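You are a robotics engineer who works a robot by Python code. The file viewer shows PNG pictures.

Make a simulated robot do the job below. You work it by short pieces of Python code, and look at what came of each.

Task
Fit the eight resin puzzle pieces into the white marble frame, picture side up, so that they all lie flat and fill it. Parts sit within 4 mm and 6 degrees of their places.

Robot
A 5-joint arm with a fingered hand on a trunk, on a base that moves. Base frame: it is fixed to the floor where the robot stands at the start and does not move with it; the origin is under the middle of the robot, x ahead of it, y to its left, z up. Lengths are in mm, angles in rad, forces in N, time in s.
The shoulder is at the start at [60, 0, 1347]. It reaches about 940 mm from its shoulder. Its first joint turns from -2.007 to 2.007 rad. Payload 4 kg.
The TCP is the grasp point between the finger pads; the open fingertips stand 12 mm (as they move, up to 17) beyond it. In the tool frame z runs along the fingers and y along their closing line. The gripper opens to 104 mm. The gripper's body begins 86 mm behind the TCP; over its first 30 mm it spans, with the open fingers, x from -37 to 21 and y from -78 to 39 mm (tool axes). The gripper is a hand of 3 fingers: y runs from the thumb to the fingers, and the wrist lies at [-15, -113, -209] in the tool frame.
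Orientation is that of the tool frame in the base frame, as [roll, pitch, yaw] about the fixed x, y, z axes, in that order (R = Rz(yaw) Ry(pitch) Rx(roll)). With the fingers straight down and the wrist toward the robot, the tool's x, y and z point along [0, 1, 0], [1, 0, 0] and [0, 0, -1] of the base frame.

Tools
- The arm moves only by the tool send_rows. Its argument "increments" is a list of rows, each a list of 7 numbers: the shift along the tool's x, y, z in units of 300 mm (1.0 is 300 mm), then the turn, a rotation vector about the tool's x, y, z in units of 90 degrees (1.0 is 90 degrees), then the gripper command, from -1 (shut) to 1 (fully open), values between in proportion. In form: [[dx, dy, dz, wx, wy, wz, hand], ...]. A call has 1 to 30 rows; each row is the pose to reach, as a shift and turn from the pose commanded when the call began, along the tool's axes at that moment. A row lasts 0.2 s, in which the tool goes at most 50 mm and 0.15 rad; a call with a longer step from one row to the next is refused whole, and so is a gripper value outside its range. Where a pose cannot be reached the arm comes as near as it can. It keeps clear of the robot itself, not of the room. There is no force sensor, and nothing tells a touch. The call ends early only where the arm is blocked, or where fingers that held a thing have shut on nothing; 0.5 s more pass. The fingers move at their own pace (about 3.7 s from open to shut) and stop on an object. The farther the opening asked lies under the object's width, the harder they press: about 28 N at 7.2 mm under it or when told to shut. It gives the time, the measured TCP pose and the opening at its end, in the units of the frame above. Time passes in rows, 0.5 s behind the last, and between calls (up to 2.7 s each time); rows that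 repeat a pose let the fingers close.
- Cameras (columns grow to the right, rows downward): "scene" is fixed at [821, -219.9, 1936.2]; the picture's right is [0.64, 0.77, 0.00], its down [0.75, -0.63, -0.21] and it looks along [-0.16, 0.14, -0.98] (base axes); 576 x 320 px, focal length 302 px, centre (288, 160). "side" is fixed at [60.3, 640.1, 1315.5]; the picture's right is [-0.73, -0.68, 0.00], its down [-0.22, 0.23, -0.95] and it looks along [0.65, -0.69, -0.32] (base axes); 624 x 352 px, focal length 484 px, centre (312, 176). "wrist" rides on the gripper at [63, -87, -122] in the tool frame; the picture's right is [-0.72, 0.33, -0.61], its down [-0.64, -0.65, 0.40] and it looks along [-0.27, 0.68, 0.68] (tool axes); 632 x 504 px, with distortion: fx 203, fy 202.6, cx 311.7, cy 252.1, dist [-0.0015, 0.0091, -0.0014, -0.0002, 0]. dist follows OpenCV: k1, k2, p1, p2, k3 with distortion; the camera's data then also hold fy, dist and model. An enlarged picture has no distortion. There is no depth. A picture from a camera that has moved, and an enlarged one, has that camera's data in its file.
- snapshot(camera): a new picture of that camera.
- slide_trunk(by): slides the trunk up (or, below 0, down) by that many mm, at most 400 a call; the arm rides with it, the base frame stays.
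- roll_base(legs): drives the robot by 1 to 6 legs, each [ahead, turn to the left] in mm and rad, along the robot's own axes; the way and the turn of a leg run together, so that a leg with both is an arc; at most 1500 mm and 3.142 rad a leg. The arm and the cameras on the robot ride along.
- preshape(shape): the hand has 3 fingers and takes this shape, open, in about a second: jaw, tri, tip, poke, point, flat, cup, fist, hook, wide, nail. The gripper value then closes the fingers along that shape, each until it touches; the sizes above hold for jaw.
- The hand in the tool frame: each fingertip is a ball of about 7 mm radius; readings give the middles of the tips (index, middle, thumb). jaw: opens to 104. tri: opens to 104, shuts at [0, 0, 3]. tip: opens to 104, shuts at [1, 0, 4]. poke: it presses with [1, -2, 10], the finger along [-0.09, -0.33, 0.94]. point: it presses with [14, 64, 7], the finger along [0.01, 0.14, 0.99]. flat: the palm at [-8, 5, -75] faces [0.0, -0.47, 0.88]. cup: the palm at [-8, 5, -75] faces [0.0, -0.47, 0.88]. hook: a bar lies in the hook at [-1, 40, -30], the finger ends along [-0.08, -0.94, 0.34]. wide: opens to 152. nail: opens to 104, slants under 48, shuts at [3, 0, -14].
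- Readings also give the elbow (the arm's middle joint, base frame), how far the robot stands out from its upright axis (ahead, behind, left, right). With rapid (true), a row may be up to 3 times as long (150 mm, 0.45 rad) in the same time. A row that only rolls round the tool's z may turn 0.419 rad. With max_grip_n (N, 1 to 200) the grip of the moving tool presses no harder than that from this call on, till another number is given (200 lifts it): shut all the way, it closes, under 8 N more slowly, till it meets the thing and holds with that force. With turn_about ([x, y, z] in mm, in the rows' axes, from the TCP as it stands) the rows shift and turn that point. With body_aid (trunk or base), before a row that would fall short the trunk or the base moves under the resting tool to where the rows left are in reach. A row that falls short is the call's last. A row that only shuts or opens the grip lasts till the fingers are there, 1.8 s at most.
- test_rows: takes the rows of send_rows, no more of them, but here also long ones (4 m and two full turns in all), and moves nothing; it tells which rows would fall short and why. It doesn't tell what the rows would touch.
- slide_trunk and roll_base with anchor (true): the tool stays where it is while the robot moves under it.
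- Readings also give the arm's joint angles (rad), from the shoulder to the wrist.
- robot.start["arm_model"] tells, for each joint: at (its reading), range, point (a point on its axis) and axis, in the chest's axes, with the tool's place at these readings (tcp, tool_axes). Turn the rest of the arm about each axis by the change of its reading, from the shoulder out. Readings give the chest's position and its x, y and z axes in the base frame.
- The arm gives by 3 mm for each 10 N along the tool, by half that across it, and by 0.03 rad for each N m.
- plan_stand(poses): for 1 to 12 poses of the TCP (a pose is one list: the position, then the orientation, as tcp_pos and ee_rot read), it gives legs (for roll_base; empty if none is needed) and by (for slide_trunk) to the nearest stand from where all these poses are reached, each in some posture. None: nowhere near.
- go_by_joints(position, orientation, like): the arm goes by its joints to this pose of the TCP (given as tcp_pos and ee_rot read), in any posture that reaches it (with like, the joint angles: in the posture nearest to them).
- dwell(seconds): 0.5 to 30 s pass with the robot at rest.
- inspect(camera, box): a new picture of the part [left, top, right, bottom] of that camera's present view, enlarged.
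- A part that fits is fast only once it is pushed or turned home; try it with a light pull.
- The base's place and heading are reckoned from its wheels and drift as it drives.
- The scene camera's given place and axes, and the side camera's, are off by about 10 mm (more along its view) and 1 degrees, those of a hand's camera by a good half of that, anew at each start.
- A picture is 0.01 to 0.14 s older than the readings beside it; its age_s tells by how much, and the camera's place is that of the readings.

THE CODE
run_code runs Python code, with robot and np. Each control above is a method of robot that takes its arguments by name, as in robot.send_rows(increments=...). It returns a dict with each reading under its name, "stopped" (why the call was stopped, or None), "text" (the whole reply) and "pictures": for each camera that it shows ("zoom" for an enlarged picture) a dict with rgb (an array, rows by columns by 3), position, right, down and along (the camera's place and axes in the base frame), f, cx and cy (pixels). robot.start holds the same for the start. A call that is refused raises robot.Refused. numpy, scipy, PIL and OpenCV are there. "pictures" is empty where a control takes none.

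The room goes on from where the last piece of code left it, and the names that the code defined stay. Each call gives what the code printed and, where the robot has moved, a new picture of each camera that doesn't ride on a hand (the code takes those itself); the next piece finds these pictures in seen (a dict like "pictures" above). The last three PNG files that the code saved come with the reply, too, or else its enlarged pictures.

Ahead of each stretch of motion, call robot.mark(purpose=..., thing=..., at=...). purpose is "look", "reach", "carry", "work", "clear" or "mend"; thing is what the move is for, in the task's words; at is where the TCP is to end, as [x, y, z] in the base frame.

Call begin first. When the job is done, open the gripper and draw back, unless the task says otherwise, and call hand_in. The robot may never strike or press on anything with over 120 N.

Request:
begin()

```text
The code runs in /workdir/runs/start0.
t: 0.0
tcp_pos: [230.2, -355.9, 1020.4]
ee_rot: [2.644, -0.04, 0.386]
gripper_width: 103.7
shape: jaw
fingertips: [[6.1, 58.0, 3.1], [-11.2, 59.1, 3.7], [-0.5, -59.1, 2.2]]
joint angles: [1.168, 1.037, 0.0, 2.545, 0.0, -1.585, 0.044]
elbow: [181.4, -286.4, 1488.9]
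trunk travel left (down, up): [-860.0, 130.0]
robot x, y, heading: [0.5, -0.2, 0.002]
stands out: [286.0, 286.0, 326.0, 422.0]
chest position: [-1.1, -0.2, 1346.6]
chest axes: [[1.0, 0.0, 0.0], [0.0, 1.0, 0.0], [0.0, 0.0, 1.0]]
at 0 s; pictures: scene, side
```

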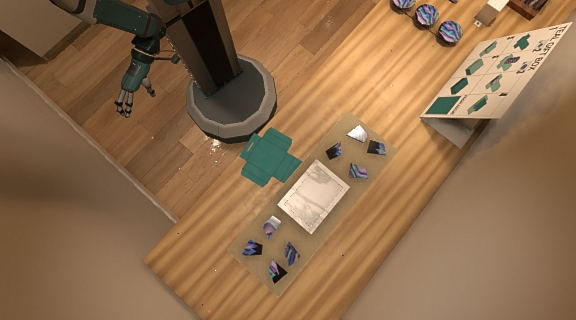

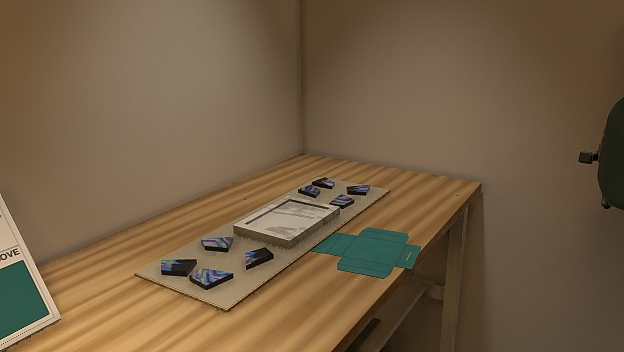

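```python
import json
from PIL import Image
print(robot.start.keys())
print(robot.start['arm_model'])
for k,v in robot.start['pictures'].items():
    print(k,{a:b for a,b in v.items() if a!='rgb'})
r=robot.inspect(camera='scene',box=[220,100,420,300])
print(r['text'])
z=r['pictures']['zoom']; print({a:b for a,b in z.items() if a!='rgb'}, z['rgb'].shape)
r2=robot.inspect(camera='side',box=[130,160,400,320])
z=r2['pictures']['zoom']; print({a:b for a,b in z.items() if a!='rgb'}, z['rgb'].shape)
```

```text
dict_keys(['stopped', 'text', 't', 'tcp_pos', 'ee_rot', 'gripper_width', 'shape', 'fingertips', 'joint angles', 'elbow', 'trunk travel left (down, up)', 'robot x, y, heading', 'stands out', 'chest position', 'chest axes', 'pictures', 'arm_model'])
{'at': [1.16745, 1.03707, 0.0, 2.54486, 0.0, -1.58511, 0.04381], 'range': [[-1.95477, 1.95477], [-0.31416, 2.70526], [0.0, 0.0], [0.03491, 2.56563], [0.0, 0.0], [-2.00713, 2.00713], [-3.00197, 3.00197]], 'point': [[60.0, 0.1, -99.9], [60.0, 0.1, 0.1], [94.4, -80.5, 51.9], [182.2, -286.1, 140.6], [176.4, -272.7, 22.0], [136.1, -178.2, -196.2], [161.1, -236.8, -225.1]], 'axis': [[0.0, 0.0, -1.0], [0.9197, 0.3926, 0.0], [0.0, 0.0, 0.0], [0.9197, 0.3926, 0.0], [0.0, 0.0, 0.0], [0.9197, 0.3926, 0.0], [0.3575, -0.8375, -0.4132]], 'slides': [False, False, False, False, False, False, False], 'tcp': [229.9, -355.7, -324.9], 'tool_axes': [[0.9259, 0.3756, 0.0398], [0.3124, -0.821, 0.4779], [0.2122, -0.4301, -0.8775]]}
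scene {'position': array([ 821. , -219.9, 1936.2]), 'right': array([0.6411, 0.7675, 0.    ]), 'down': array([ 0.7503, -0.6267, -0.2106]), 'along': array([-0.1616,  0.135 , -0.9776]), 'f': 301.8, 'cx': 288.0, 'cy': 160.0, 'age_s': 0.107}
wrist {'position': array([ 236.6, -207.6, 1090.4]), 'right': array([-0.6953, -0.2722,  0.6651]), 'down': array([-0.7108,  0.1231, -0.6927]), 'along': array([ 0.1067, -0.9543, -0.2791]), 'f': 203.0, 'cx': 311.7, 'cy': 252.1, 'fy': 202.6, 'dist': array([-0.0015,  0.0091, -0.0014, -0.0002,  0.    ]), 'model': 'radial', 'age_s': 0.096}
side {'position': array([  60.3,  640.1, 1315.5]), 'right': array([-0.7322, -0.6811,  0.    ]), 'down': array([-0.2179,  0.2343, -0.9474]), 'along': array([ 0.6453, -0.6937, -0.3199]), 'f': 483.6, 'cx': 312.0, 'cy': 176.0, 'age_s': 0.115}
1.60 times; it has an f, cx and cy of its own
{'position': array([ 821. , -219.9, 1936.2]), 'right': array([0.6411, 0.7675, 0.    ]), 'down': array([ 0.7503, -0.6267, -0.2106]), 'along': array([-0.1616,  0.135 , -0.9776]), 'f': 482.8, 'cx': 236.8, 'cy': 96.0, 'age_s': 0.107} (320, 576, 3)
{'position': array([  60.3,  640.1, 1315.5]), 'right': array([-0.7322, -0.6811,  0.    ]), 'down': array([-0.2179,  0.2343, -0.9474]), 'along': array([ 0.6453, -0.6937, -0.3199]), 'f': 1063.8, 'cx': 415.4, 'cy': 35.2, 'age_s': 0.115} (352, 624, 3)
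at 0 s; pictures: 002_zoom.png, 003_zoom.png
```

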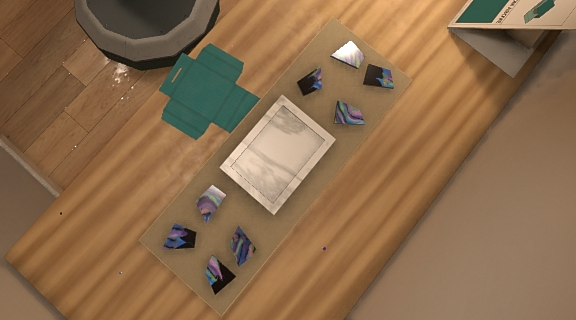

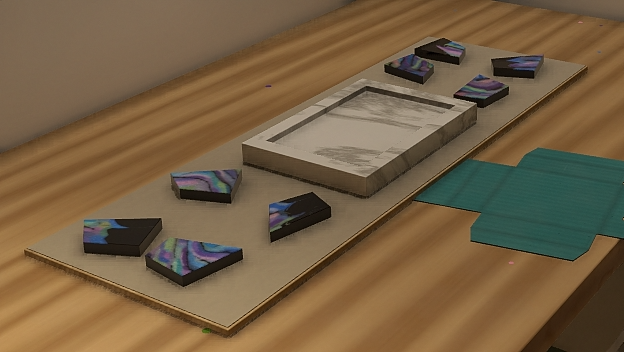

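```python
import cv2,pickle
def zoom(cam,cx,cy,k=6):
    W,H={'scene':(576,320),'side':(624,352),'wrist':(632,504)}[cam]
    w,h=W/k,H/k
    r=robot.inspect(camera=cam,box=[cx-w/2,cy-h/2,cx+w/2,cy+h/2])
    return r['pictures']['zoom']
def save(name,rgb,k=1):
    im=Image.fromarray(np.asarray(rgb).astype(np.uint8))
    if k!=1: im=im.resize((int(im.width*k),int(im.height*k)),Image.BICUBIC)
    im.save(name)
Z={}
Z['a']=zoom('scene',358,142)
Z['b']=zoom('scene',348,162)
Z['c']=zoom('scene',268,238)
Z['d']=zoom('scene',272,262)
for k in Z: print(k,Z[k]['f'],Z[k]['cx'],Z[k]['cy'],Z[k]['rgb'].shape)
save('p1.png',np.vstack([Z['a']['rgb'],Z['b']['rgb']]),2)
save('p2.png',np.vstack([Z['c']['rgb'],Z['d']['rgb']]),2)
Z['f']=zoom('scene',314,197,3.6)
save('p3.png',Z['f']['rgb'],2)
```

```text
a 1808.4 -131.5 267.9 (320, 576, 3)
b 1808.4 -71.6 148.0 (320, 576, 3)
c 1808.4 407.9 -307.4 (320, 576, 3)
d 1808.4 383.9 -451.2 (320, 576, 3)
at 0 s; pictures: p1.png, p2.png, p3.png
```

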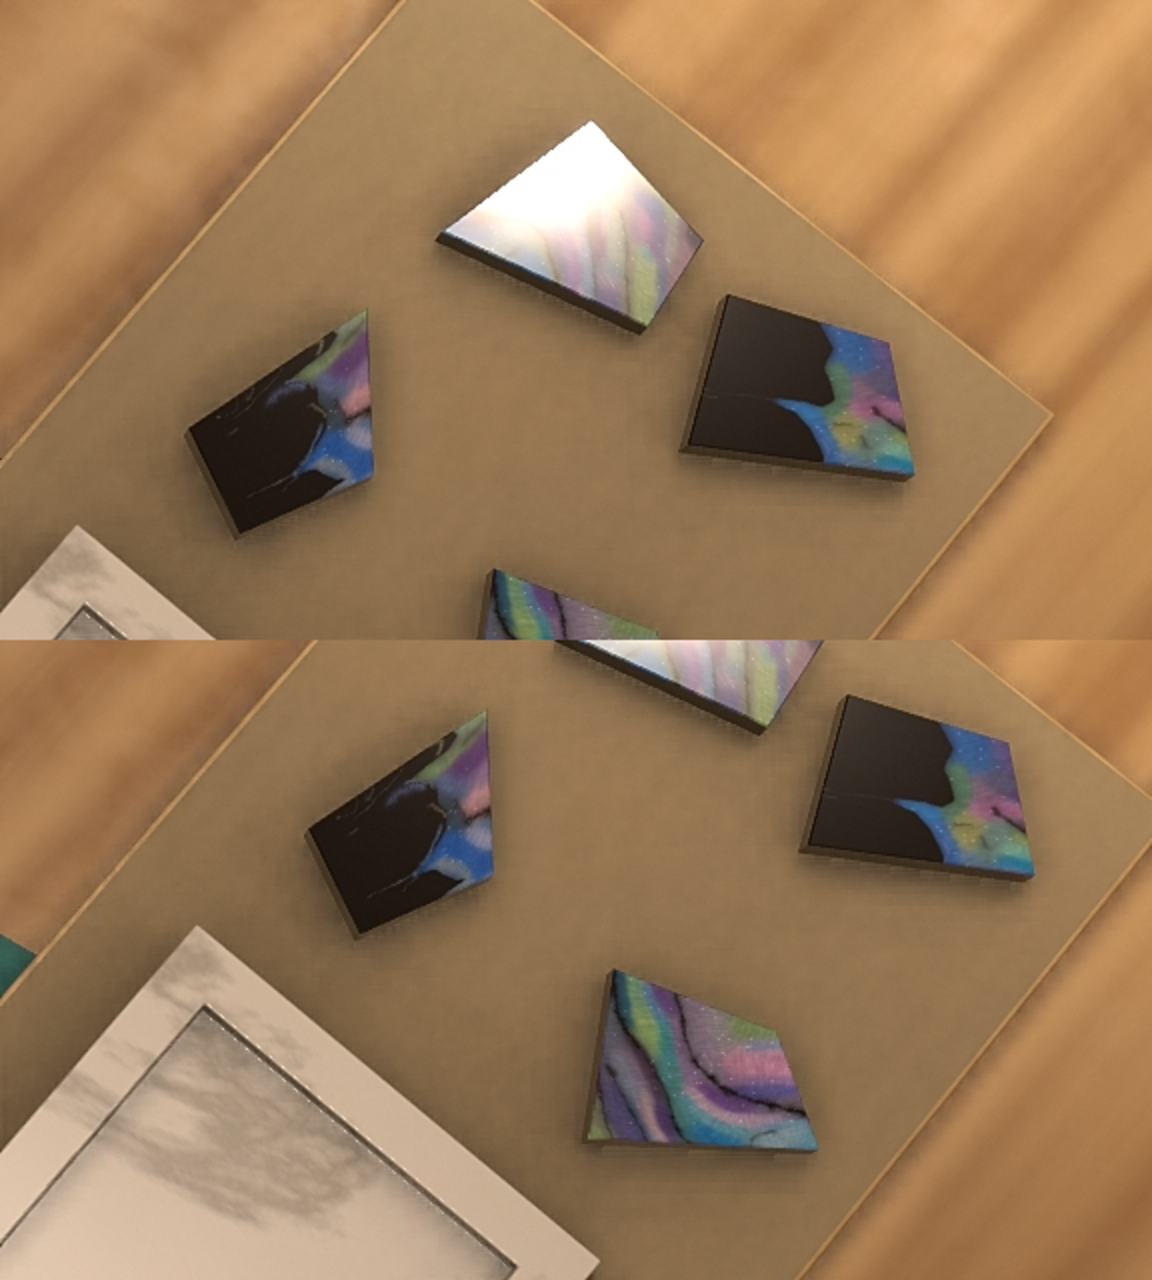

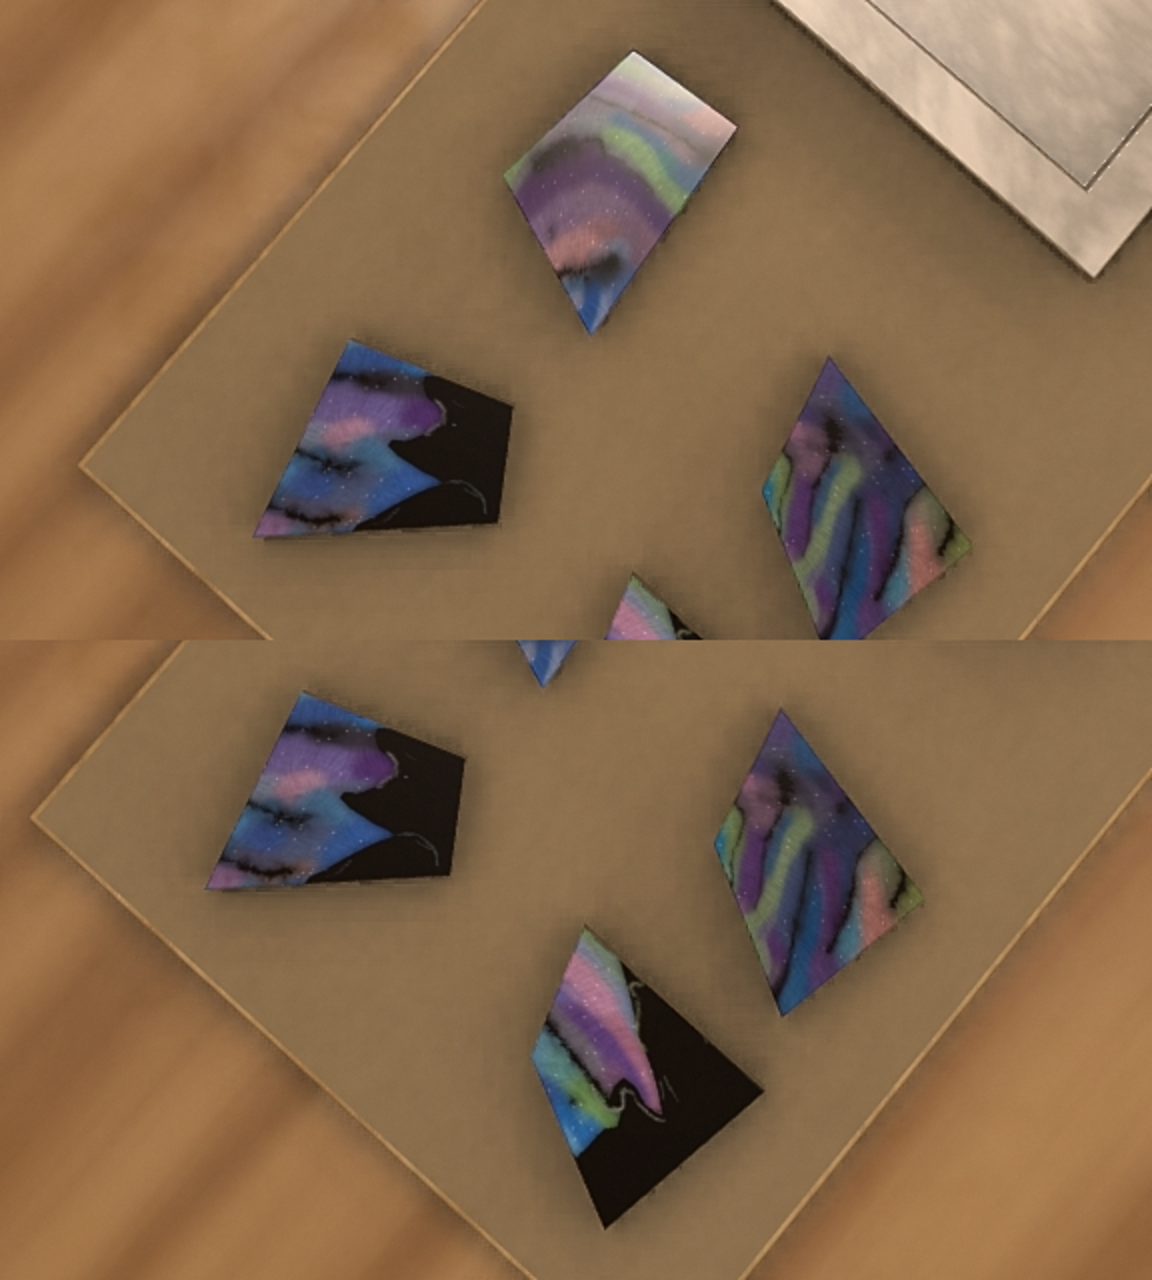

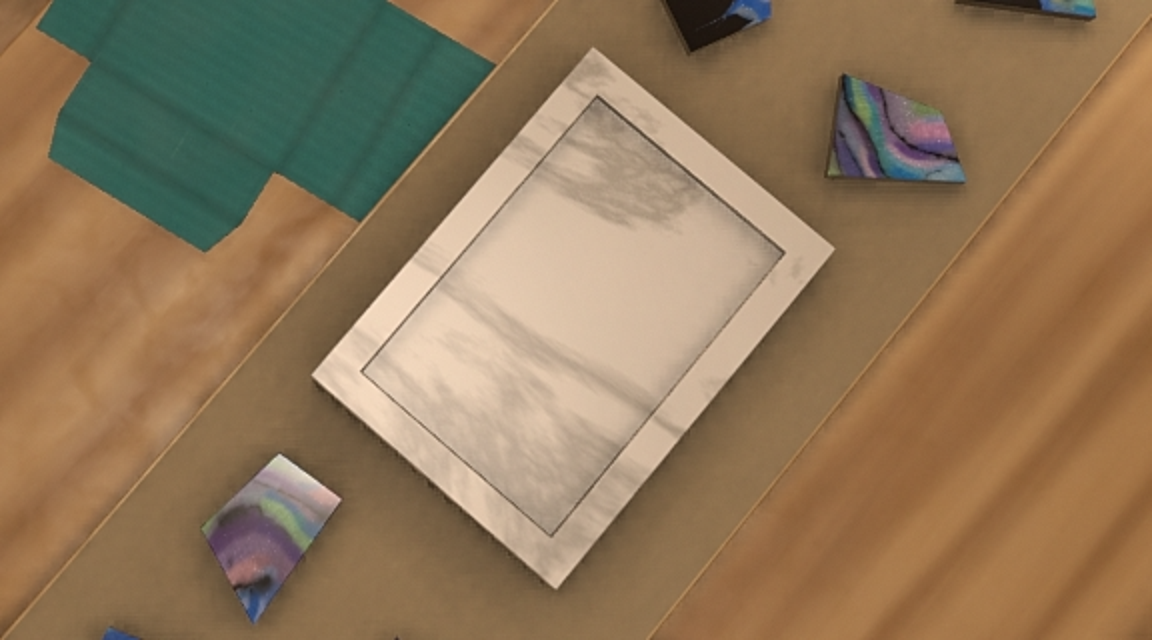

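```python
Z['s1']=zoom('side',200,265,6)
Z['s2']=zoom('side',238,250,6)
Z['s3']=zoom('side',270,228,6)
Z['s4']=zoom('side',300,215,6)
Z['s5']=zoom('side',335,195,6)
save('p1.png',np.vstack([Z['s1']['rgb'],Z['s2']['rgb']]),2)
save('p2.png',np.vstack([Z['s3']['rgb'],Z['s4']['rgb']]),2)
save('p3.png',Z['s5']['rgb'],2)
for k in Z: print(k,Z[k]['f'],Z[k]['cx'],Z[k]['cy'],Z[k]['rgb'].shape)
```

```text
a 1808.4 -131.5 267.9 (320, 576, 3)
b 1808.4 -71.6 148.0 (320, 576, 3)
c 1808.4 407.9 -307.4 (320, 576, 3)
d 1808.4 383.9 -451.2 (320, 576, 3)
f 1086.4 194.4 26.8 (320, 576, 3)
s1 2901.3 984.0 -358.0 (352, 624, 3)
s2 2901.3 756.0 -268.0 (352, 624, 3)
s3 2901.3 564.0 -136.0 (352, 624, 3)
s4 2901.3 384.0 -58.0 (352, 624, 3)
s5 2901.3 174.0 62.0 (352, 624, 3)
at 0 s; pictures: p1.png, p2.png, p3.png
```

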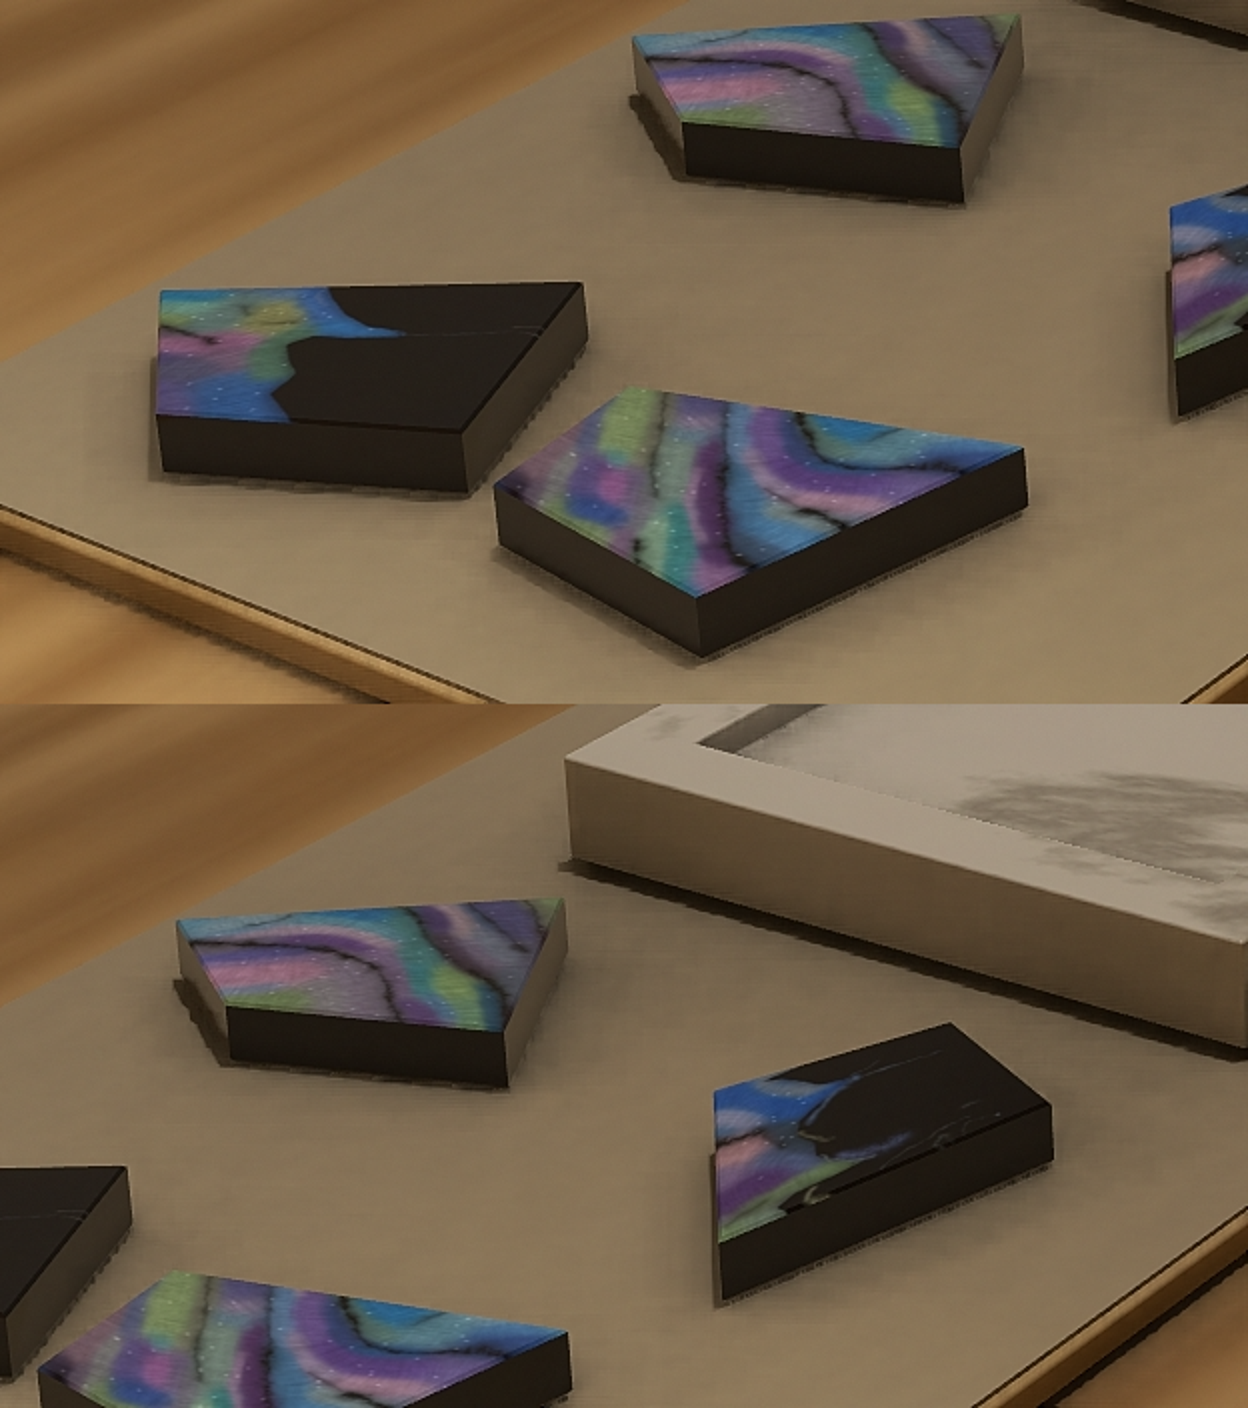

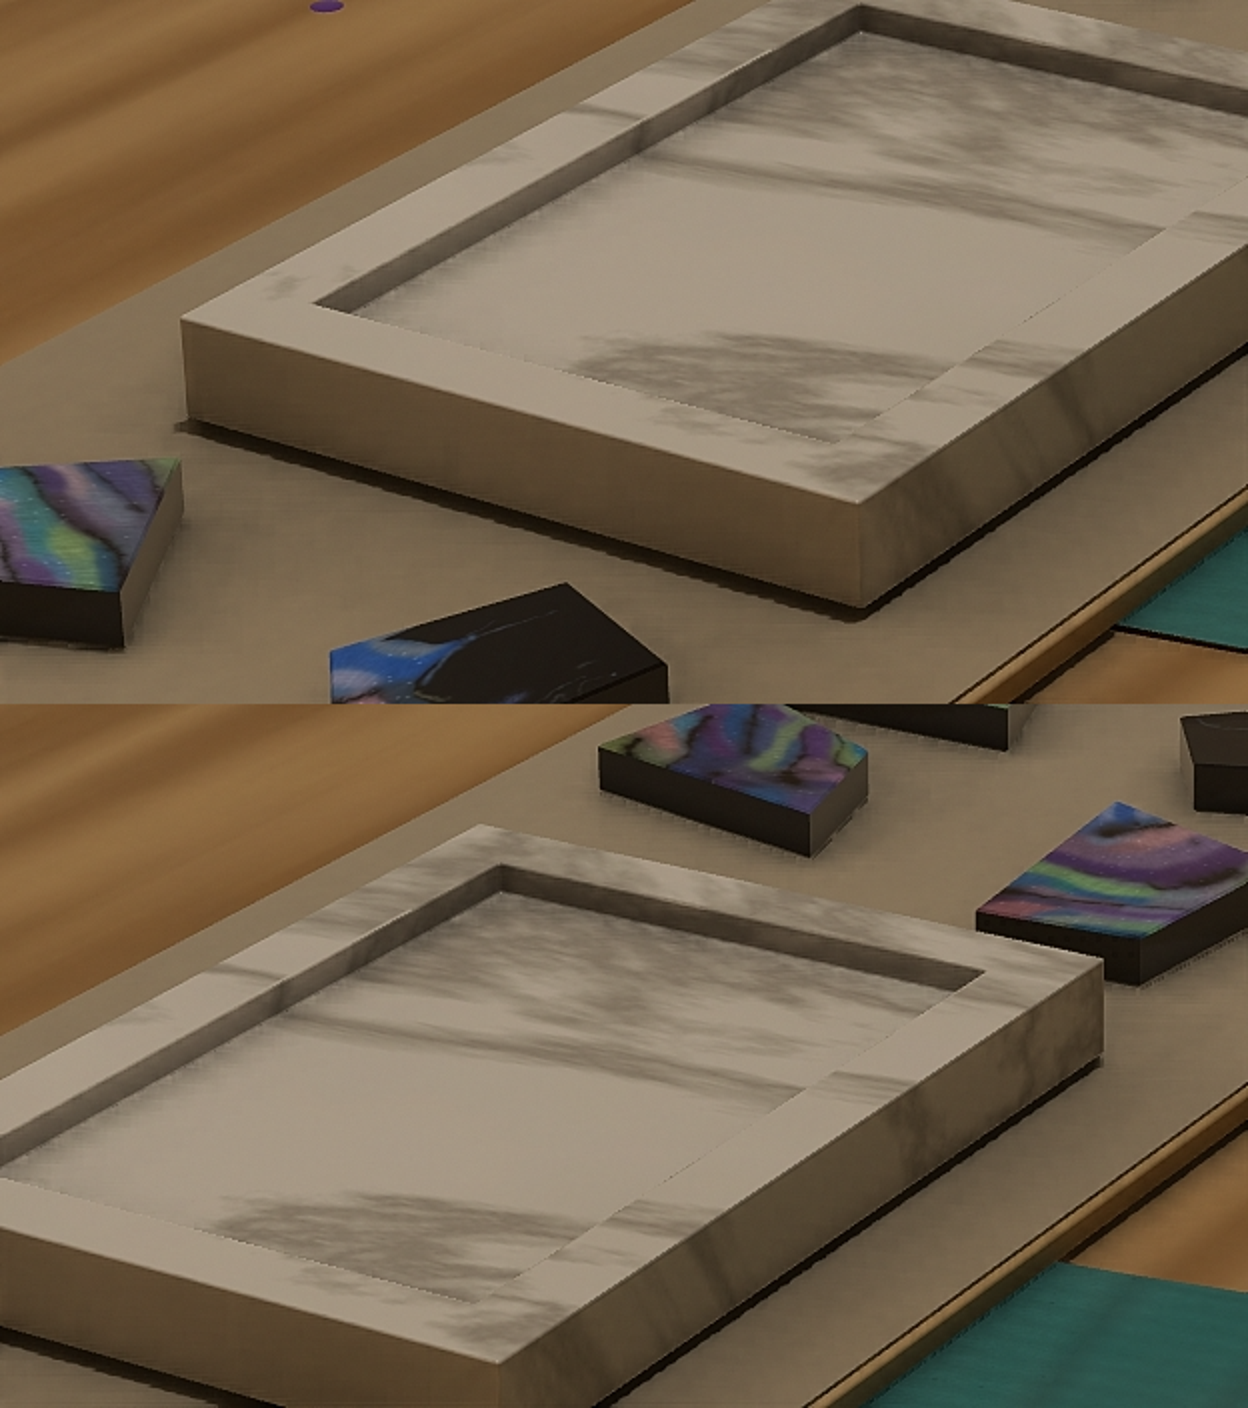

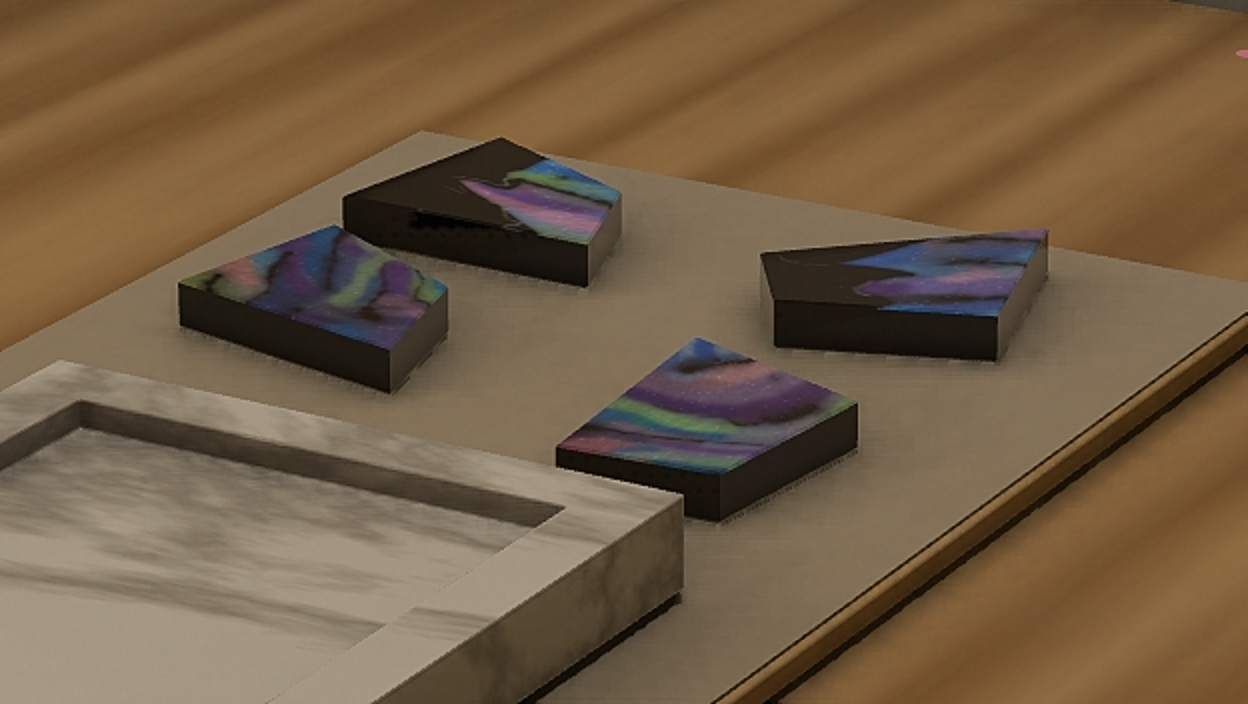

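```python
from scipy.optimize import least_squares
from scipy.spatial.transform import Rotation as Rot
np.set_printoptions(precision=2,suppress=True,linewidth=160)
sc={'A':('a',0,[(591,121),(703,240),(647,327),(442,232)]),
'B':('a',0,[(728,295),(889,343),(914,474),(688,445)]),
'C':('a',0,[(367,309),(374,474),(241,533),(191,429)]),
'D':('b',640,[(614,969),(777,1032),(818,1149),(589,1138)]),
'E':('c',0,[(633,51),(737,128),(591,335),(503,176)]),
'F':('c',0,[(351,339),(513,406),(498,522),(253,537)]),
'G':('d',640,[(781,708),(924,902),(782,1017),(714,843)]),
'H':('d',640,[(585,925),(764,1091),(606,1229),(531,1056)]),
'O':('f',0,[(594,47),(835,248),(556,589),(312,376)]),
'I':('f',0,[(598,96),(784,253),(551,537),(361,371)])}
sd={'A':[('s1',697,597),('s1',495,485),('s1',629,387),('s1',1023,447)],
'B':[('s1',463,432),('s1',158,414),('s1',161,291),('s1',582,282)],
'D':[('s1',960,148),('s1',682,121),('s1',633,37),('s1',1020,14)],
'C':[('s2',719,1243-704),('s2',715,1092-704),('s2',950,1023-704),('s2',1051,1105-704)],
'E':[('s5',720,474),('s5',556,447),('s5',696,337),('s5',857,402)],
'F':[('s5',998,317),('s5',775,301),('s5',761,253),('s5',1047,230)],
'G':[('s5',390,349),('s5',179,282),('s5',337,225),('s5',448,286)],
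'H':[('s5',588,244),('s5',343,198),('s5',502,138),('s5',621,194)],
'O':[('s3',860,502),('s3',182,319),('s4',482,824-704),('s4',1103,959-704)],
'I':[('s3',836,443),('s3',313,303),('s4',501,864-704),('s4',986,971-704)]}
def nrm(z,u,v): return np.array([(u-z['cx'])/z['f'],(v-z['cy'])/z['f']])
def camR(z):
    R=np.array([z['right'],z['down'],z['along']]).T
    U,_,Vt=np.linalg.svd(R); return U@Vt
C0={k:(np.array(robot.start['pictures'][k]['position']),camR(robot.start['pictures'][k])) for k in ['scene','side']}
names='ABCDEFGHOI'
o1=np.array([nrm(Z[sc[n][0]],u/2,(v-sc[n][1])/2) for n in names for u,v in sc[n][2]])
o2=np.array([nrm(Z[k],u/2,v/2) for n in names for k,u,v in sd[n]])
def tri(obs):
    A=np.zeros((3,3));b=np.zeros(3)
    for (p,R),o in obs:
        d=R@np.array([o[0],o[1],1]);d/=np.linalg.norm(d)
        M=np.eye(3)-np.outer(d,d);A+=M;b+=M@p
    return np.linalg.solve(A,b)
P0=np.array([tri([(C0['scene'],a),(C0['side'],b)]) for a,b in zip(o1,o2)])
def adj(c,d): return (c[0]+d[:3],Rot.from_rotvec(d[3:6]).as_matrix()@c[1])
def prj(c,P):
    q=(np.atleast_2d(P)-c[0])@c[1]; return q[:,:2]/q[:,2:]
def res(x):
    c1=adj(C0['scene'],x[:6]);c2=adj(C0['side'],x[6:12])
    P=np.c_[x[14:].reshape(-1,2),np.r_[[x[12]]*32,[x[13]]*8]]
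    return np.r_[((prj(c1,P)-o1)*1808/.5).ravel(),((prj(c2,P)-o2)*2901/.5).ravel(),x[:3]/8,x[3:6]/.012,x[6:9]/8,x[9:12]/.012]
s=least_squares(res,np.r_[np.zeros(12),P0[:32,2].mean(),P0[32:,2].mean(),P0[:,:2].ravel()],x_scale='jac')
x=s.x;print(P0[:,2]);print(x[:3],np.degrees(x[3:6]),x[6:9],np.degrees(x[9:12]),x[12:14],np.sqrt(np.mean(s.fun[:160]**2)))
CAM={'scene':adj(C0['scene'],x[:6]),'side':adj(C0['side'],x[6:12])}
PP={n:x[14:].reshape(-1,4,2)[i] for i,n in enumerate(names)}
def info(p):
    e=np.roll(p,-1,0)-p;L=np.linalg.norm(e,axis=1)
    an=np.degrees(np.arccos(-np.sum(e*np.roll(e,1,0),1)/L/np.roll(L,1)))
    ar=.5*np.sum(p[:,0]*np.roll(p[:,1],-1)-p[:,1]*np.roll(p[:,0],-1))
    return L,an,ar
for n in names: print(n,PP[n].mean(0),*info(PP[n]))
print(PP['I'],PP['O'])
def onz(c,o,z):
    d=c[1]@np.array([o[0],o[1],1]);return c[0]+d*(z-c[0][2])/d[2]
def hgt(xy,zk,u,v):
    o=nrm(Z[zk],u/2,v/2)
    return least_squares(lambda z:(prj(CAM['side'],np.r_[xy,z])[0]-o)*3000,[900.]).x[0]
print('A bottom',hgt(PP['A'][0],'s1',701,657),'B',hgt(PP['B'][0],'s1',468,492),'E',hgt(PP['E'][0],'s5',720,521),'G',hgt(PP['G'][0],'s5',390,393))
print('frame bottom',hgt(PP['O'][0],'s3',862,607),'pocket floor',hgt(PP['I'][2],'s4',501,891-704))
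s0=robot.start['pictures']['scene']
for uv in [(143,260),(200,200),(290,100),(380,0),(200,320),(352,300),(450,170)]: print(uv,onz(CAM['scene'],nrm(s0,*uv),x[12]-18))
for uv in [(178,220),(10,65),(45,62),(90,25)]: print('floor',uv,onz(CAM['scene'],nrm(s0,*uv),0))
```

```text
[856.54 855.45 855.38 857.28 855.11 853.4  853.06 854.69 857.19 856.79 857.52 857.94 855.34 853.93 853.28 855.09 859.58 858.32 859.3  860.03 860.59 859.56
 859.43 860.78 857.34 855.25 856.38 857.67 858.27 855.92 856.96 857.6  869.72 865.25 866.82 870.64 869.07 865.87 866.91 870.22]
[-1.39 -2.03 -1.14] [ 0.13 -0.76  0.75] [1.39 2.03 1.14] [ 0.45 -0.85 -0.39] [861.04 872.1 ] 0.6007823118962082
A [746.98 193.84] [50.76 33.33 69.21 60.  ] [ 93.28 105.96  97.78  62.98] -2662.8167947420225
B [825.12 209.73] [50.89 41.98 69.35 49.64] [ 90.35 114.22  75.2   80.23] -2670.3562033662893
C [737.43  78.05] [52.33 44.76 36.07 67.53] [ 55.61 114.57  90.04  99.79] -2265.1154237700284
D [847.04  97.48] [52.12 37.35 69.1  52.87] [ 78.99 128.51  70.64  81.86] -2569.6098851703246
E [ 799.12 -265.54] [37.83 72.1  51.97 51.73] [101.07  89.71  66.05 103.17] -2672.45045649221
F [ 821.65 -361.13] [50.59 32.1  69.44 60.48] [ 93.7  105.22  99.81  61.28] -2625.030492180318
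G [ 915.34 -273.84] [67.13 51.46 50.83 41.97] [ 64.66  89.8   74.77 130.77] -2535.15465571385
H [ 926.95 -348.37] [67.85 57.62 50.67 38.04] [ 71.6   80.4   75.46 132.54] -2637.3302865662845
O [813.19 -85.68] [154.19 214.87 153.96 214.6 ] [89.97 89.97 89.93 90.13] -33085.59658419572
I [813.29 -85.89] [119.82 179.65 119.87 179.45] [89.95 90.07 89.84 90.15] -21518.23731548363
[[ 738.47   -8.03]
 [ 856.44   12.98]
 [ 888.14 -163.85]
 [ 770.09 -184.67]] [[ 718.22    6.24]
 [ 869.94   33.7 ]
 [ 908.07 -177.76]
 [ 756.52 -204.91]]
A bottom 850.7825528571725 B 850.4645227387092 E 850.3197762466299 G 850.6392234784835
frame bottom 852.0353286134913 pocket floor 865.8833004333217
(143, 260) [ 610.45 -680.9   843.04]
(200, 200) [ 566.94 -408.86  843.04]
(290, 100) [473.66  83.71 843.04]
(380, 0) [365.37 655.56 843.04]
(200, 320) [ 888.92 -640.76  843.04]
(352, 300) [1162.75 -207.92  843.04]
(450, 170) [1057.4   369.59  843.04]
floor (178, 220) [ 386.46 -732.79    0.  ]
floor (10, 65) [-1211.67 -1028.01     0.  ]
floor (45, 62) [-1080.99  -829.12     0.  ]
floor (90, 25) [-1135.09  -433.78     0.  ]
at 0 s; pictures: none, as the robot has not moved
```

```python
import itertools
# CCW polygons
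Q={n:PP[n][::-1].copy() for n in names}
pcs='ABCDEFGH'
IN={n:info(Q[n]) for n in pcs}
def L(n,k,i): return IN[n][0][(k+i)%4]   # i:0 bottom,1 right,2 top,3 left
def An(n,k,i): return IN[n][1][(k+i)%4]  # i:0 BL,1 BR,2 TR,3 TL
sols=[]
order=[(c,r) for c in range(4) for r in range(2)]
def rec(i,pl,cost):
    if cost>150: return
    if i==8: sols.append((cost,dict(pl)));return
    c,r=order[i]
    for n in pcs:
        if n in [v[0] for v in pl.values()]: continue
        for k in range(4):
            e=0;m=(n,k)
            if c==0 and r==0:e+=(An(*m,0)-90)**2
            if c==0 and r==1:e+=(An(*m,3)-90)**2+(An(*m,0)+An(*pl[0,0],3)-180)**2
            if c==3 and r==0:e+=(An(*m,1)-90)**2
            if c==3 and r==1:e+=(An(*m,2)-90)**2+(An(*m,1)+An(*pl[3,0],2)-180)**2
            if r==1:e+=(L(*m,0)-L(*pl[c,0],2))**2
            if c>0:
                e+=(L(*m,3)-L(*pl[c-1,r],1))**2
                if r==0:e+=(An(*m,0)+An(*pl[c-1,0],1)-180)**2
                else:e+=(An(*m,3)+An(*pl[c-1,1],2)-180)**2+(An(*m,0)+An(*pl[c-1,1],1)+An(*pl[c-1,0],2)+An(*pl[c,0],3)-360)**2
            pl[c,r]=m;rec(i+1,pl,cost+e);del pl[c,r]
rec(0,{},0)
sols.sort(key=lambda a:a[0])
for s_ in sols[:12]:print(round(s_[0],1),s_[1])
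```

```text
5.7 {(0, 0): ('E', 2), (0, 1): ('C', 2), (1, 0): ('D', 3), (1, 1): ('H', 3), (2, 0): ('A', 1), (2, 1): ('F', 3), (3, 0): ('G', 1), (3, 1): ('B', 1)}
5.7 {(0, 0): ('B', 3), (0, 1): ('G', 3), (1, 0): ('F', 1), (1, 1): ('A', 3), (2, 0): ('H', 1), (2, 1): ('D', 1), (3, 0): ('C', 0), (3, 1): ('E', 0)}
25.4 {(0, 0): ('B', 3), (0, 1): ('G', 3), (1, 0): ('A', 1), (1, 1): ('F', 3), (2, 0): ('H', 1), (2, 1): ('D', 1), (3, 0): ('C', 0), (3, 1): ('E', 0)}
25.4 {(0, 0): ('E', 2), (0, 1): ('C', 2), (1, 0): ('D', 3), (1, 1): ('H', 3), (2, 0): ('F', 1), (2, 1): ('A', 3), (3, 0): ('G', 1), (3, 1): ('B', 1)}
61.2 {(0, 0): ('B', 3), (0, 1): ('G', 3), (1, 0): ('F', 1), (1, 1): ('A', 3), (2, 0): ('D', 3), (2, 1): ('H', 3), (3, 0): ('C', 0), (3, 1): ('E', 0)}
61.2 {(0, 0): ('E', 2), (0, 1): ('C', 2), (1, 0): ('H', 1), (1, 1): ('D', 1), (2, 0): ('A', 1), (2, 1): ('F', 3), (3, 0): ('G', 1), (3, 1): ('B', 1)}
93.4 {(0, 0): ('E', 2), (0, 1): ('C', 2), (1, 0): ('H', 1), (1, 1): ('D', 1), (2, 0): ('F', 1), (2, 1): ('A', 3), (3, 0): ('G', 1), (3, 1): ('B', 1)}
93.4 {(0, 0): ('B', 3), (0, 1): ('G', 3), (1, 0): ('A', 1), (1, 1): ('F', 3), (2, 0): ('D', 3), (2, 1): ('H', 3), (3, 0): ('C', 0), (3, 1): ('E', 0)}
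at 0 s; pictures: none, as the robot has not moved
```

```python
ZT=x[12];ZR=x[13]
def R2(a): return np.array([[np.cos(a),-np.sin(a)],[np.sin(a),np.cos(a)]])
def cent(p):
    q=np.roll(p,-1,0);w=p[:,0]*q[:,1]-p[:,1]*q[:,0];return ((p+q)*w[:,None]).sum(0)/3/w.sum()
lay=sols[0][1]
if lay[0,0][0]!='E': lay=sols[1][1]
W0={n:np.roll(Q[n],-k,0) for (n,k) in lay.values()}  # BL,BR,TR,TL in world at the start
cell={v[0]:k for k,v in lay.items()}
def dl(p,a,b):
    e=(b-a)/np.linalg.norm(b-a);return (p-a)@np.array([e[1],-e[0]])
def polys(v): return {n:(W0[n]-cent(W0[n]))@R2(v[3*i+2]).T+v[3*i:3*i+2] for i,n in enumerate(pcs)}
FW,FH=179.55,119.85
def rl(v):
    T=polys(v);g,gf=v[24:];r=[]
    for (c,w),(n,k) in lay.items():
        p=T[n]
        if w==0:
            r+=list(p[:2,1]+FH/2-gf);q=T[lay[c,1][0]];r+=list(dl(q[:2],p[2],p[3])-g)
        else: r+=list(FH/2-p[2:,1]-gf)
        if c==0:r+=list(p[[0,3],0]+FW/2-gf)
        if c==3:r+=list(FW/2-p[[1,2],0]-gf)
        else:
            q=T[lay[c+1,w][0]];r+=list(dl(q[[0,3]],p[1],p[2])-g)
    return np.array(r)
v0=[]
for n in pcs:
    c,w=cell[n];e=W0[n][1]-W0[n][0] if w==0 else W0[n][2]-W0[n][3]
    v0+=[-67.5+45*c,-30+60*w,-np.arctan2(e[1],e[0])]
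s=least_squares(rl,np.r_[v0,1,1]);print(s.x[24:],s.fun)
LV=s.x;T=polys(LV)
Fc=PP['I'].mean(0);e=(PP['I'][0]-PP['I'][3])+(PP['I'][1]-PP['I'][2]);Fa=np.arctan2(e[1],e[0]);print(Fc,np.degrees(Fa))
wrap=lambda a:(a+np.pi)%(2*np.pi)-np.pi
for i,n in enumerate(pcs): print(n,cell[n],'turn',np.degrees(wrap(LV[3*i+2]+Fa)).round(1),'or',np.degrees(wrap(LV[3*i+2]+Fa+np.pi)).round(1),T[n].ravel())
K=6;img=np.full((130*K,190*K,3),230,np.uint8)
gx,gy=np.meshgrid((np.arange(190*K)+.5)/K-95,65-(np.arange(130*K)+.5)/K)
for i,n in enumerate(pcs):
    w=(np.c_[gx.ravel(),gy.ravel()]-LV[3*i:3*i+2])@R2(LV[3*i+2])+cent(W0[n])
    z,c=(Z[sc[n][0]],CAM['scene']) if n!='A' else (Z['s1'],CAM['side'])
    uv=prj(c,np.c_[w,np.full(len(w),ZT)])*z['f']+[z['cx']-.5,z['cy']-.5]
    im=cv2.remap(z['rgb'],uv[:,0].reshape(gx.shape).astype('f4'),uv[:,1].reshape(gx.shape).astype('f4'),cv2.INTER_CUBIC)
    m=np.zeros(gx.shape,np.uint8);pp=np.c_[(T[n][:,0]+95)*K,(65-T[n][:,1])*K]
    cv2.fillPoly(m,[pp.round().astype(np.int32)],1);img[m>0]=im[m>0]
    cv2.putText(img,n,tuple(int(a) for a in pp.mean(0)),0,1,(255,255,255),2)
save('p1.png',img)
```

```text
[0.75 0.78] [ 0.04  0.07  0.3  -0.15 -0.05  0.26  0.09  0.06  0.11  0.05 -0.15 -0.06 -0.22  0.07 -0.03 -0.01 -0.16  0.07  0.05  0.06  0.   -0.13 -0.24  0.13 -0.09  0.13
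 -0.    0.09  0.05  0.03  0.02  0.1  -0.09  0.02  0.09 -0.21  0.13 -0.28  0.08 -0.07 -0.11 -0.04 -0.2   0.19]
[813.29 -85.89] 100.15713538830317
A (2, 0) turn -6.8 or 173.2 [  3.3  -59.23  36.63 -59.01  50.27 -10.12  -6.51   9.28]
B (3, 1) turn -23.4 or 156.6 [51.04 -9.15 89.19  8.36 88.81 59.25 39.17 59.18]
C (0, 1) turn -65.3 or 114.7 [-89.14  14.33 -41.6   -7.53 -52.98  59.04 -89.05  59.09]
D (1, 0) turn 150.0 or -30.0 [-50.38 -59.17   2.49 -59.15  -7.32   9.25 -40.44  -8.  ]
E (0, 0) turn -95.2 or 84.8 [-89.05 -59.1  -51.22 -59.08 -41.32  -8.31 -88.73  13.  ]
F (2, 1) turn 146.0 or -34.0 [-6.86 10.19 50.4  -9.28 38.41 59.12  6.3  59.04]
G (3, 0) turn 11.7 or -168.3 [ 37.45 -59.05  88.91 -59.35  89.06   7.78  51.09 -10.09]
H (1, 1) turn -170.2 or 9.8 [-41.04  -7.65  -7.41  10.13   5.42  59.14 -52.19  59.27]
at 0 s; pictures: p1.png
```

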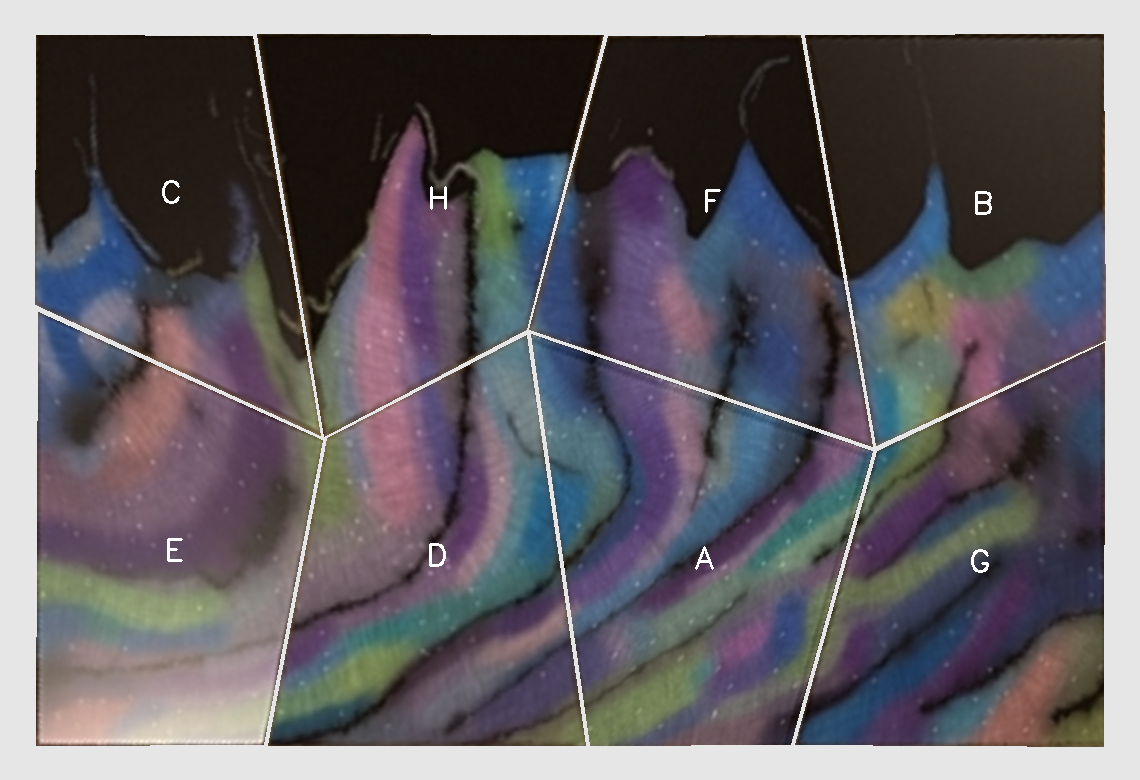

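```python
w=robot.snapshot(camera='wrist')['pictures']['wrist']
save('p1.png',w['rgb'],2)
Z['u']=zoom('side',420,280,2.4)
save('p2.png',(255*(Z['u']['rgb']/255.)**.55),2)
Z['r']=zoom('scene',190,75,2.2)
save('p3.png',Z['r']['rgb'],2)
print({a:b for a,b in w.items() if a!='rgb'})
print([m for m in dir(robot) if not m.startswith('_')])
```

```text
Traceback (most recent call last):
  File "code7", line 3, in <module>
    Z['u']=zoom('side',420,280,2.4)
           ~~~~^^^^^^^^^^^^^^^^^^^^
  File "code2", line 5, in zoom
    r=robot.inspect(camera=cam,box=[cx-w/2,cy-h/2,cx+w/2,cy+h/2])
Refused: 353.33333333333337 is not a number from 0 to 352
at 0 s; pictures: p1.png
```

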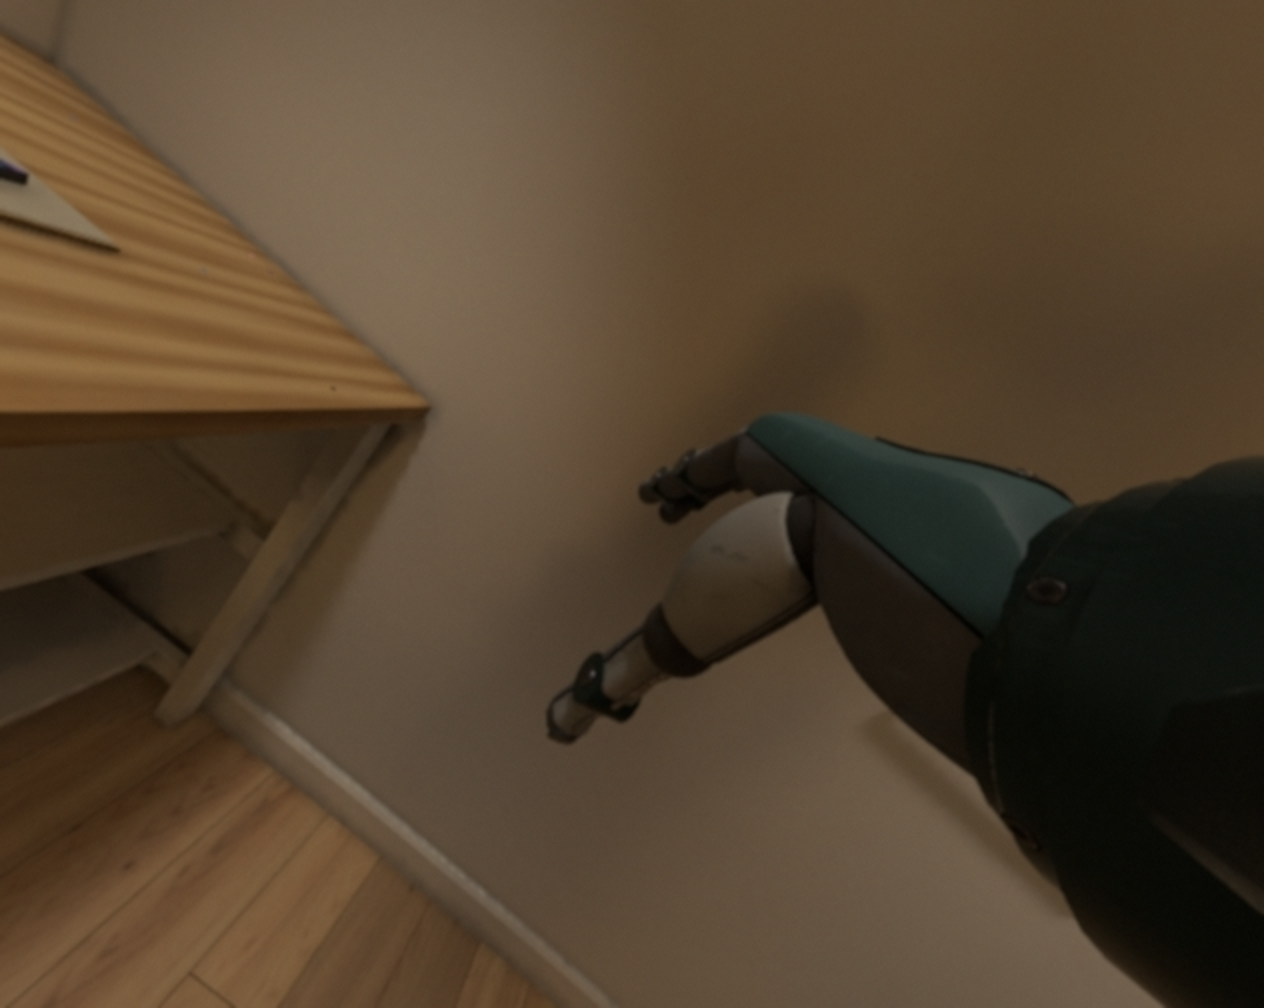

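```python
def zoom(cam,cx,cy,k=6):
    W,H={'scene':(576,320),'side':(624,352),'wrist':(632,504)}[cam]
    w,h=W/k,H/k
    cx=float(np.clip(cx,w/2+.01,W-w/2-.01));cy=float(np.clip(cy,h/2+.01,H-h/2-.01))
    r=robot.inspect(camera=cam,box=[cx-w/2,cy-h/2,cx+w/2,cy+h/2])
    return r['pictures']['zoom']
Z['u']=zoom('side',420,280,2.4)
save('p2.png',(255*(Z['u']['rgb']/255.)**.55),2)
Z['r']=zoom('scene',190,75,2.2)
save('p3.png',Z['r']['rgb'],2)
Z['h0']=zoom('scene',133,95,6)
save('p1.png',Z['h0']['rgb'],2)
print({a:b for a,b in w.items() if a!='rgb'})
print([m for m in dir(robot) if not m.startswith('_')])
cw=(w['position'],camR(w))
print('leg foot',onz(cw,nrm(w,170/2,725/2),0),onz(cw,nrm(w,190/2,715/2),0))
print('table corner',onz(cw,nrm(w,430/2,405/2),843),onz(cw,nrm(w,0,412/2),843),'mat corner',onz(cw,nrm(w,119/2,247/2),850),onz(CAM['scene'],nrm(Z['c'],79/2,465/2),850))
print('wall',onz(cw,nrm(w,205/2,710/2),0),onz(cw,nrm(w,555/2,1005/2),0))
for z_ in [100,150,200,250,400,450,500,550]: print(z_,onz(cw,nrm(w,160/2,650/2),z_),onz(cw,nrm(w,233/2,525/2),z_))
```

```text
{'position': array([ 236.6, -207.6, 1090.4]), 'right': array([-0.7 , -0.27,  0.67]), 'down': array([-0.71,  0.12, -0.69]), 'along': array([ 0.11, -0.95, -0.28]), 'f': 203.0, 'cx': 311.7, 'cy': 252.1, 'fy': 202.6, 'dist': array([-0.  ,  0.01, -0.  , -0.  ,  0.  ]), 'model': 'radial', 'age_s': 0.096}
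['Refused', 'start']
leg foot [ 623.85 -662.43    0.  ] [ 624.61 -692.52    0.  ]
table corner [ 591.2  -703.18  843.  ] [ 525.7  -329.72  843.  ] mat corner [ 748.96 -457.9   850.  ] [ 765.77 -437.44  850.  ]
wall [ 620.34 -714.32    0.  ] [-334.95 -870.01    0.  ]
100 [ 733.04 -668.86  100.  ] [1003.58 -919.92  100.  ]
150 [ 707.98 -645.58  150.  ] [ 964.86 -883.96  150.  ]
200 [ 682.92 -622.29  200.  ] [ 926.14 -848.    200.  ]
250 [ 657.85 -599.    250.  ] [ 887.42 -812.04  250.  ]
400 [ 582.67 -529.14  400.  ] [ 771.26 -704.15  400.  ]
450 [ 557.6  -505.86  450.  ] [ 732.53 -668.19  450.  ]
500 [ 532.54 -482.57  500.  ] [ 693.81 -632.23  500.  ]
550 [ 507.48 -459.28  550.  ] [ 655.09 -596.27  550.  ]
at 0 s; pictures: p2.png, p3.png, p1.png
```

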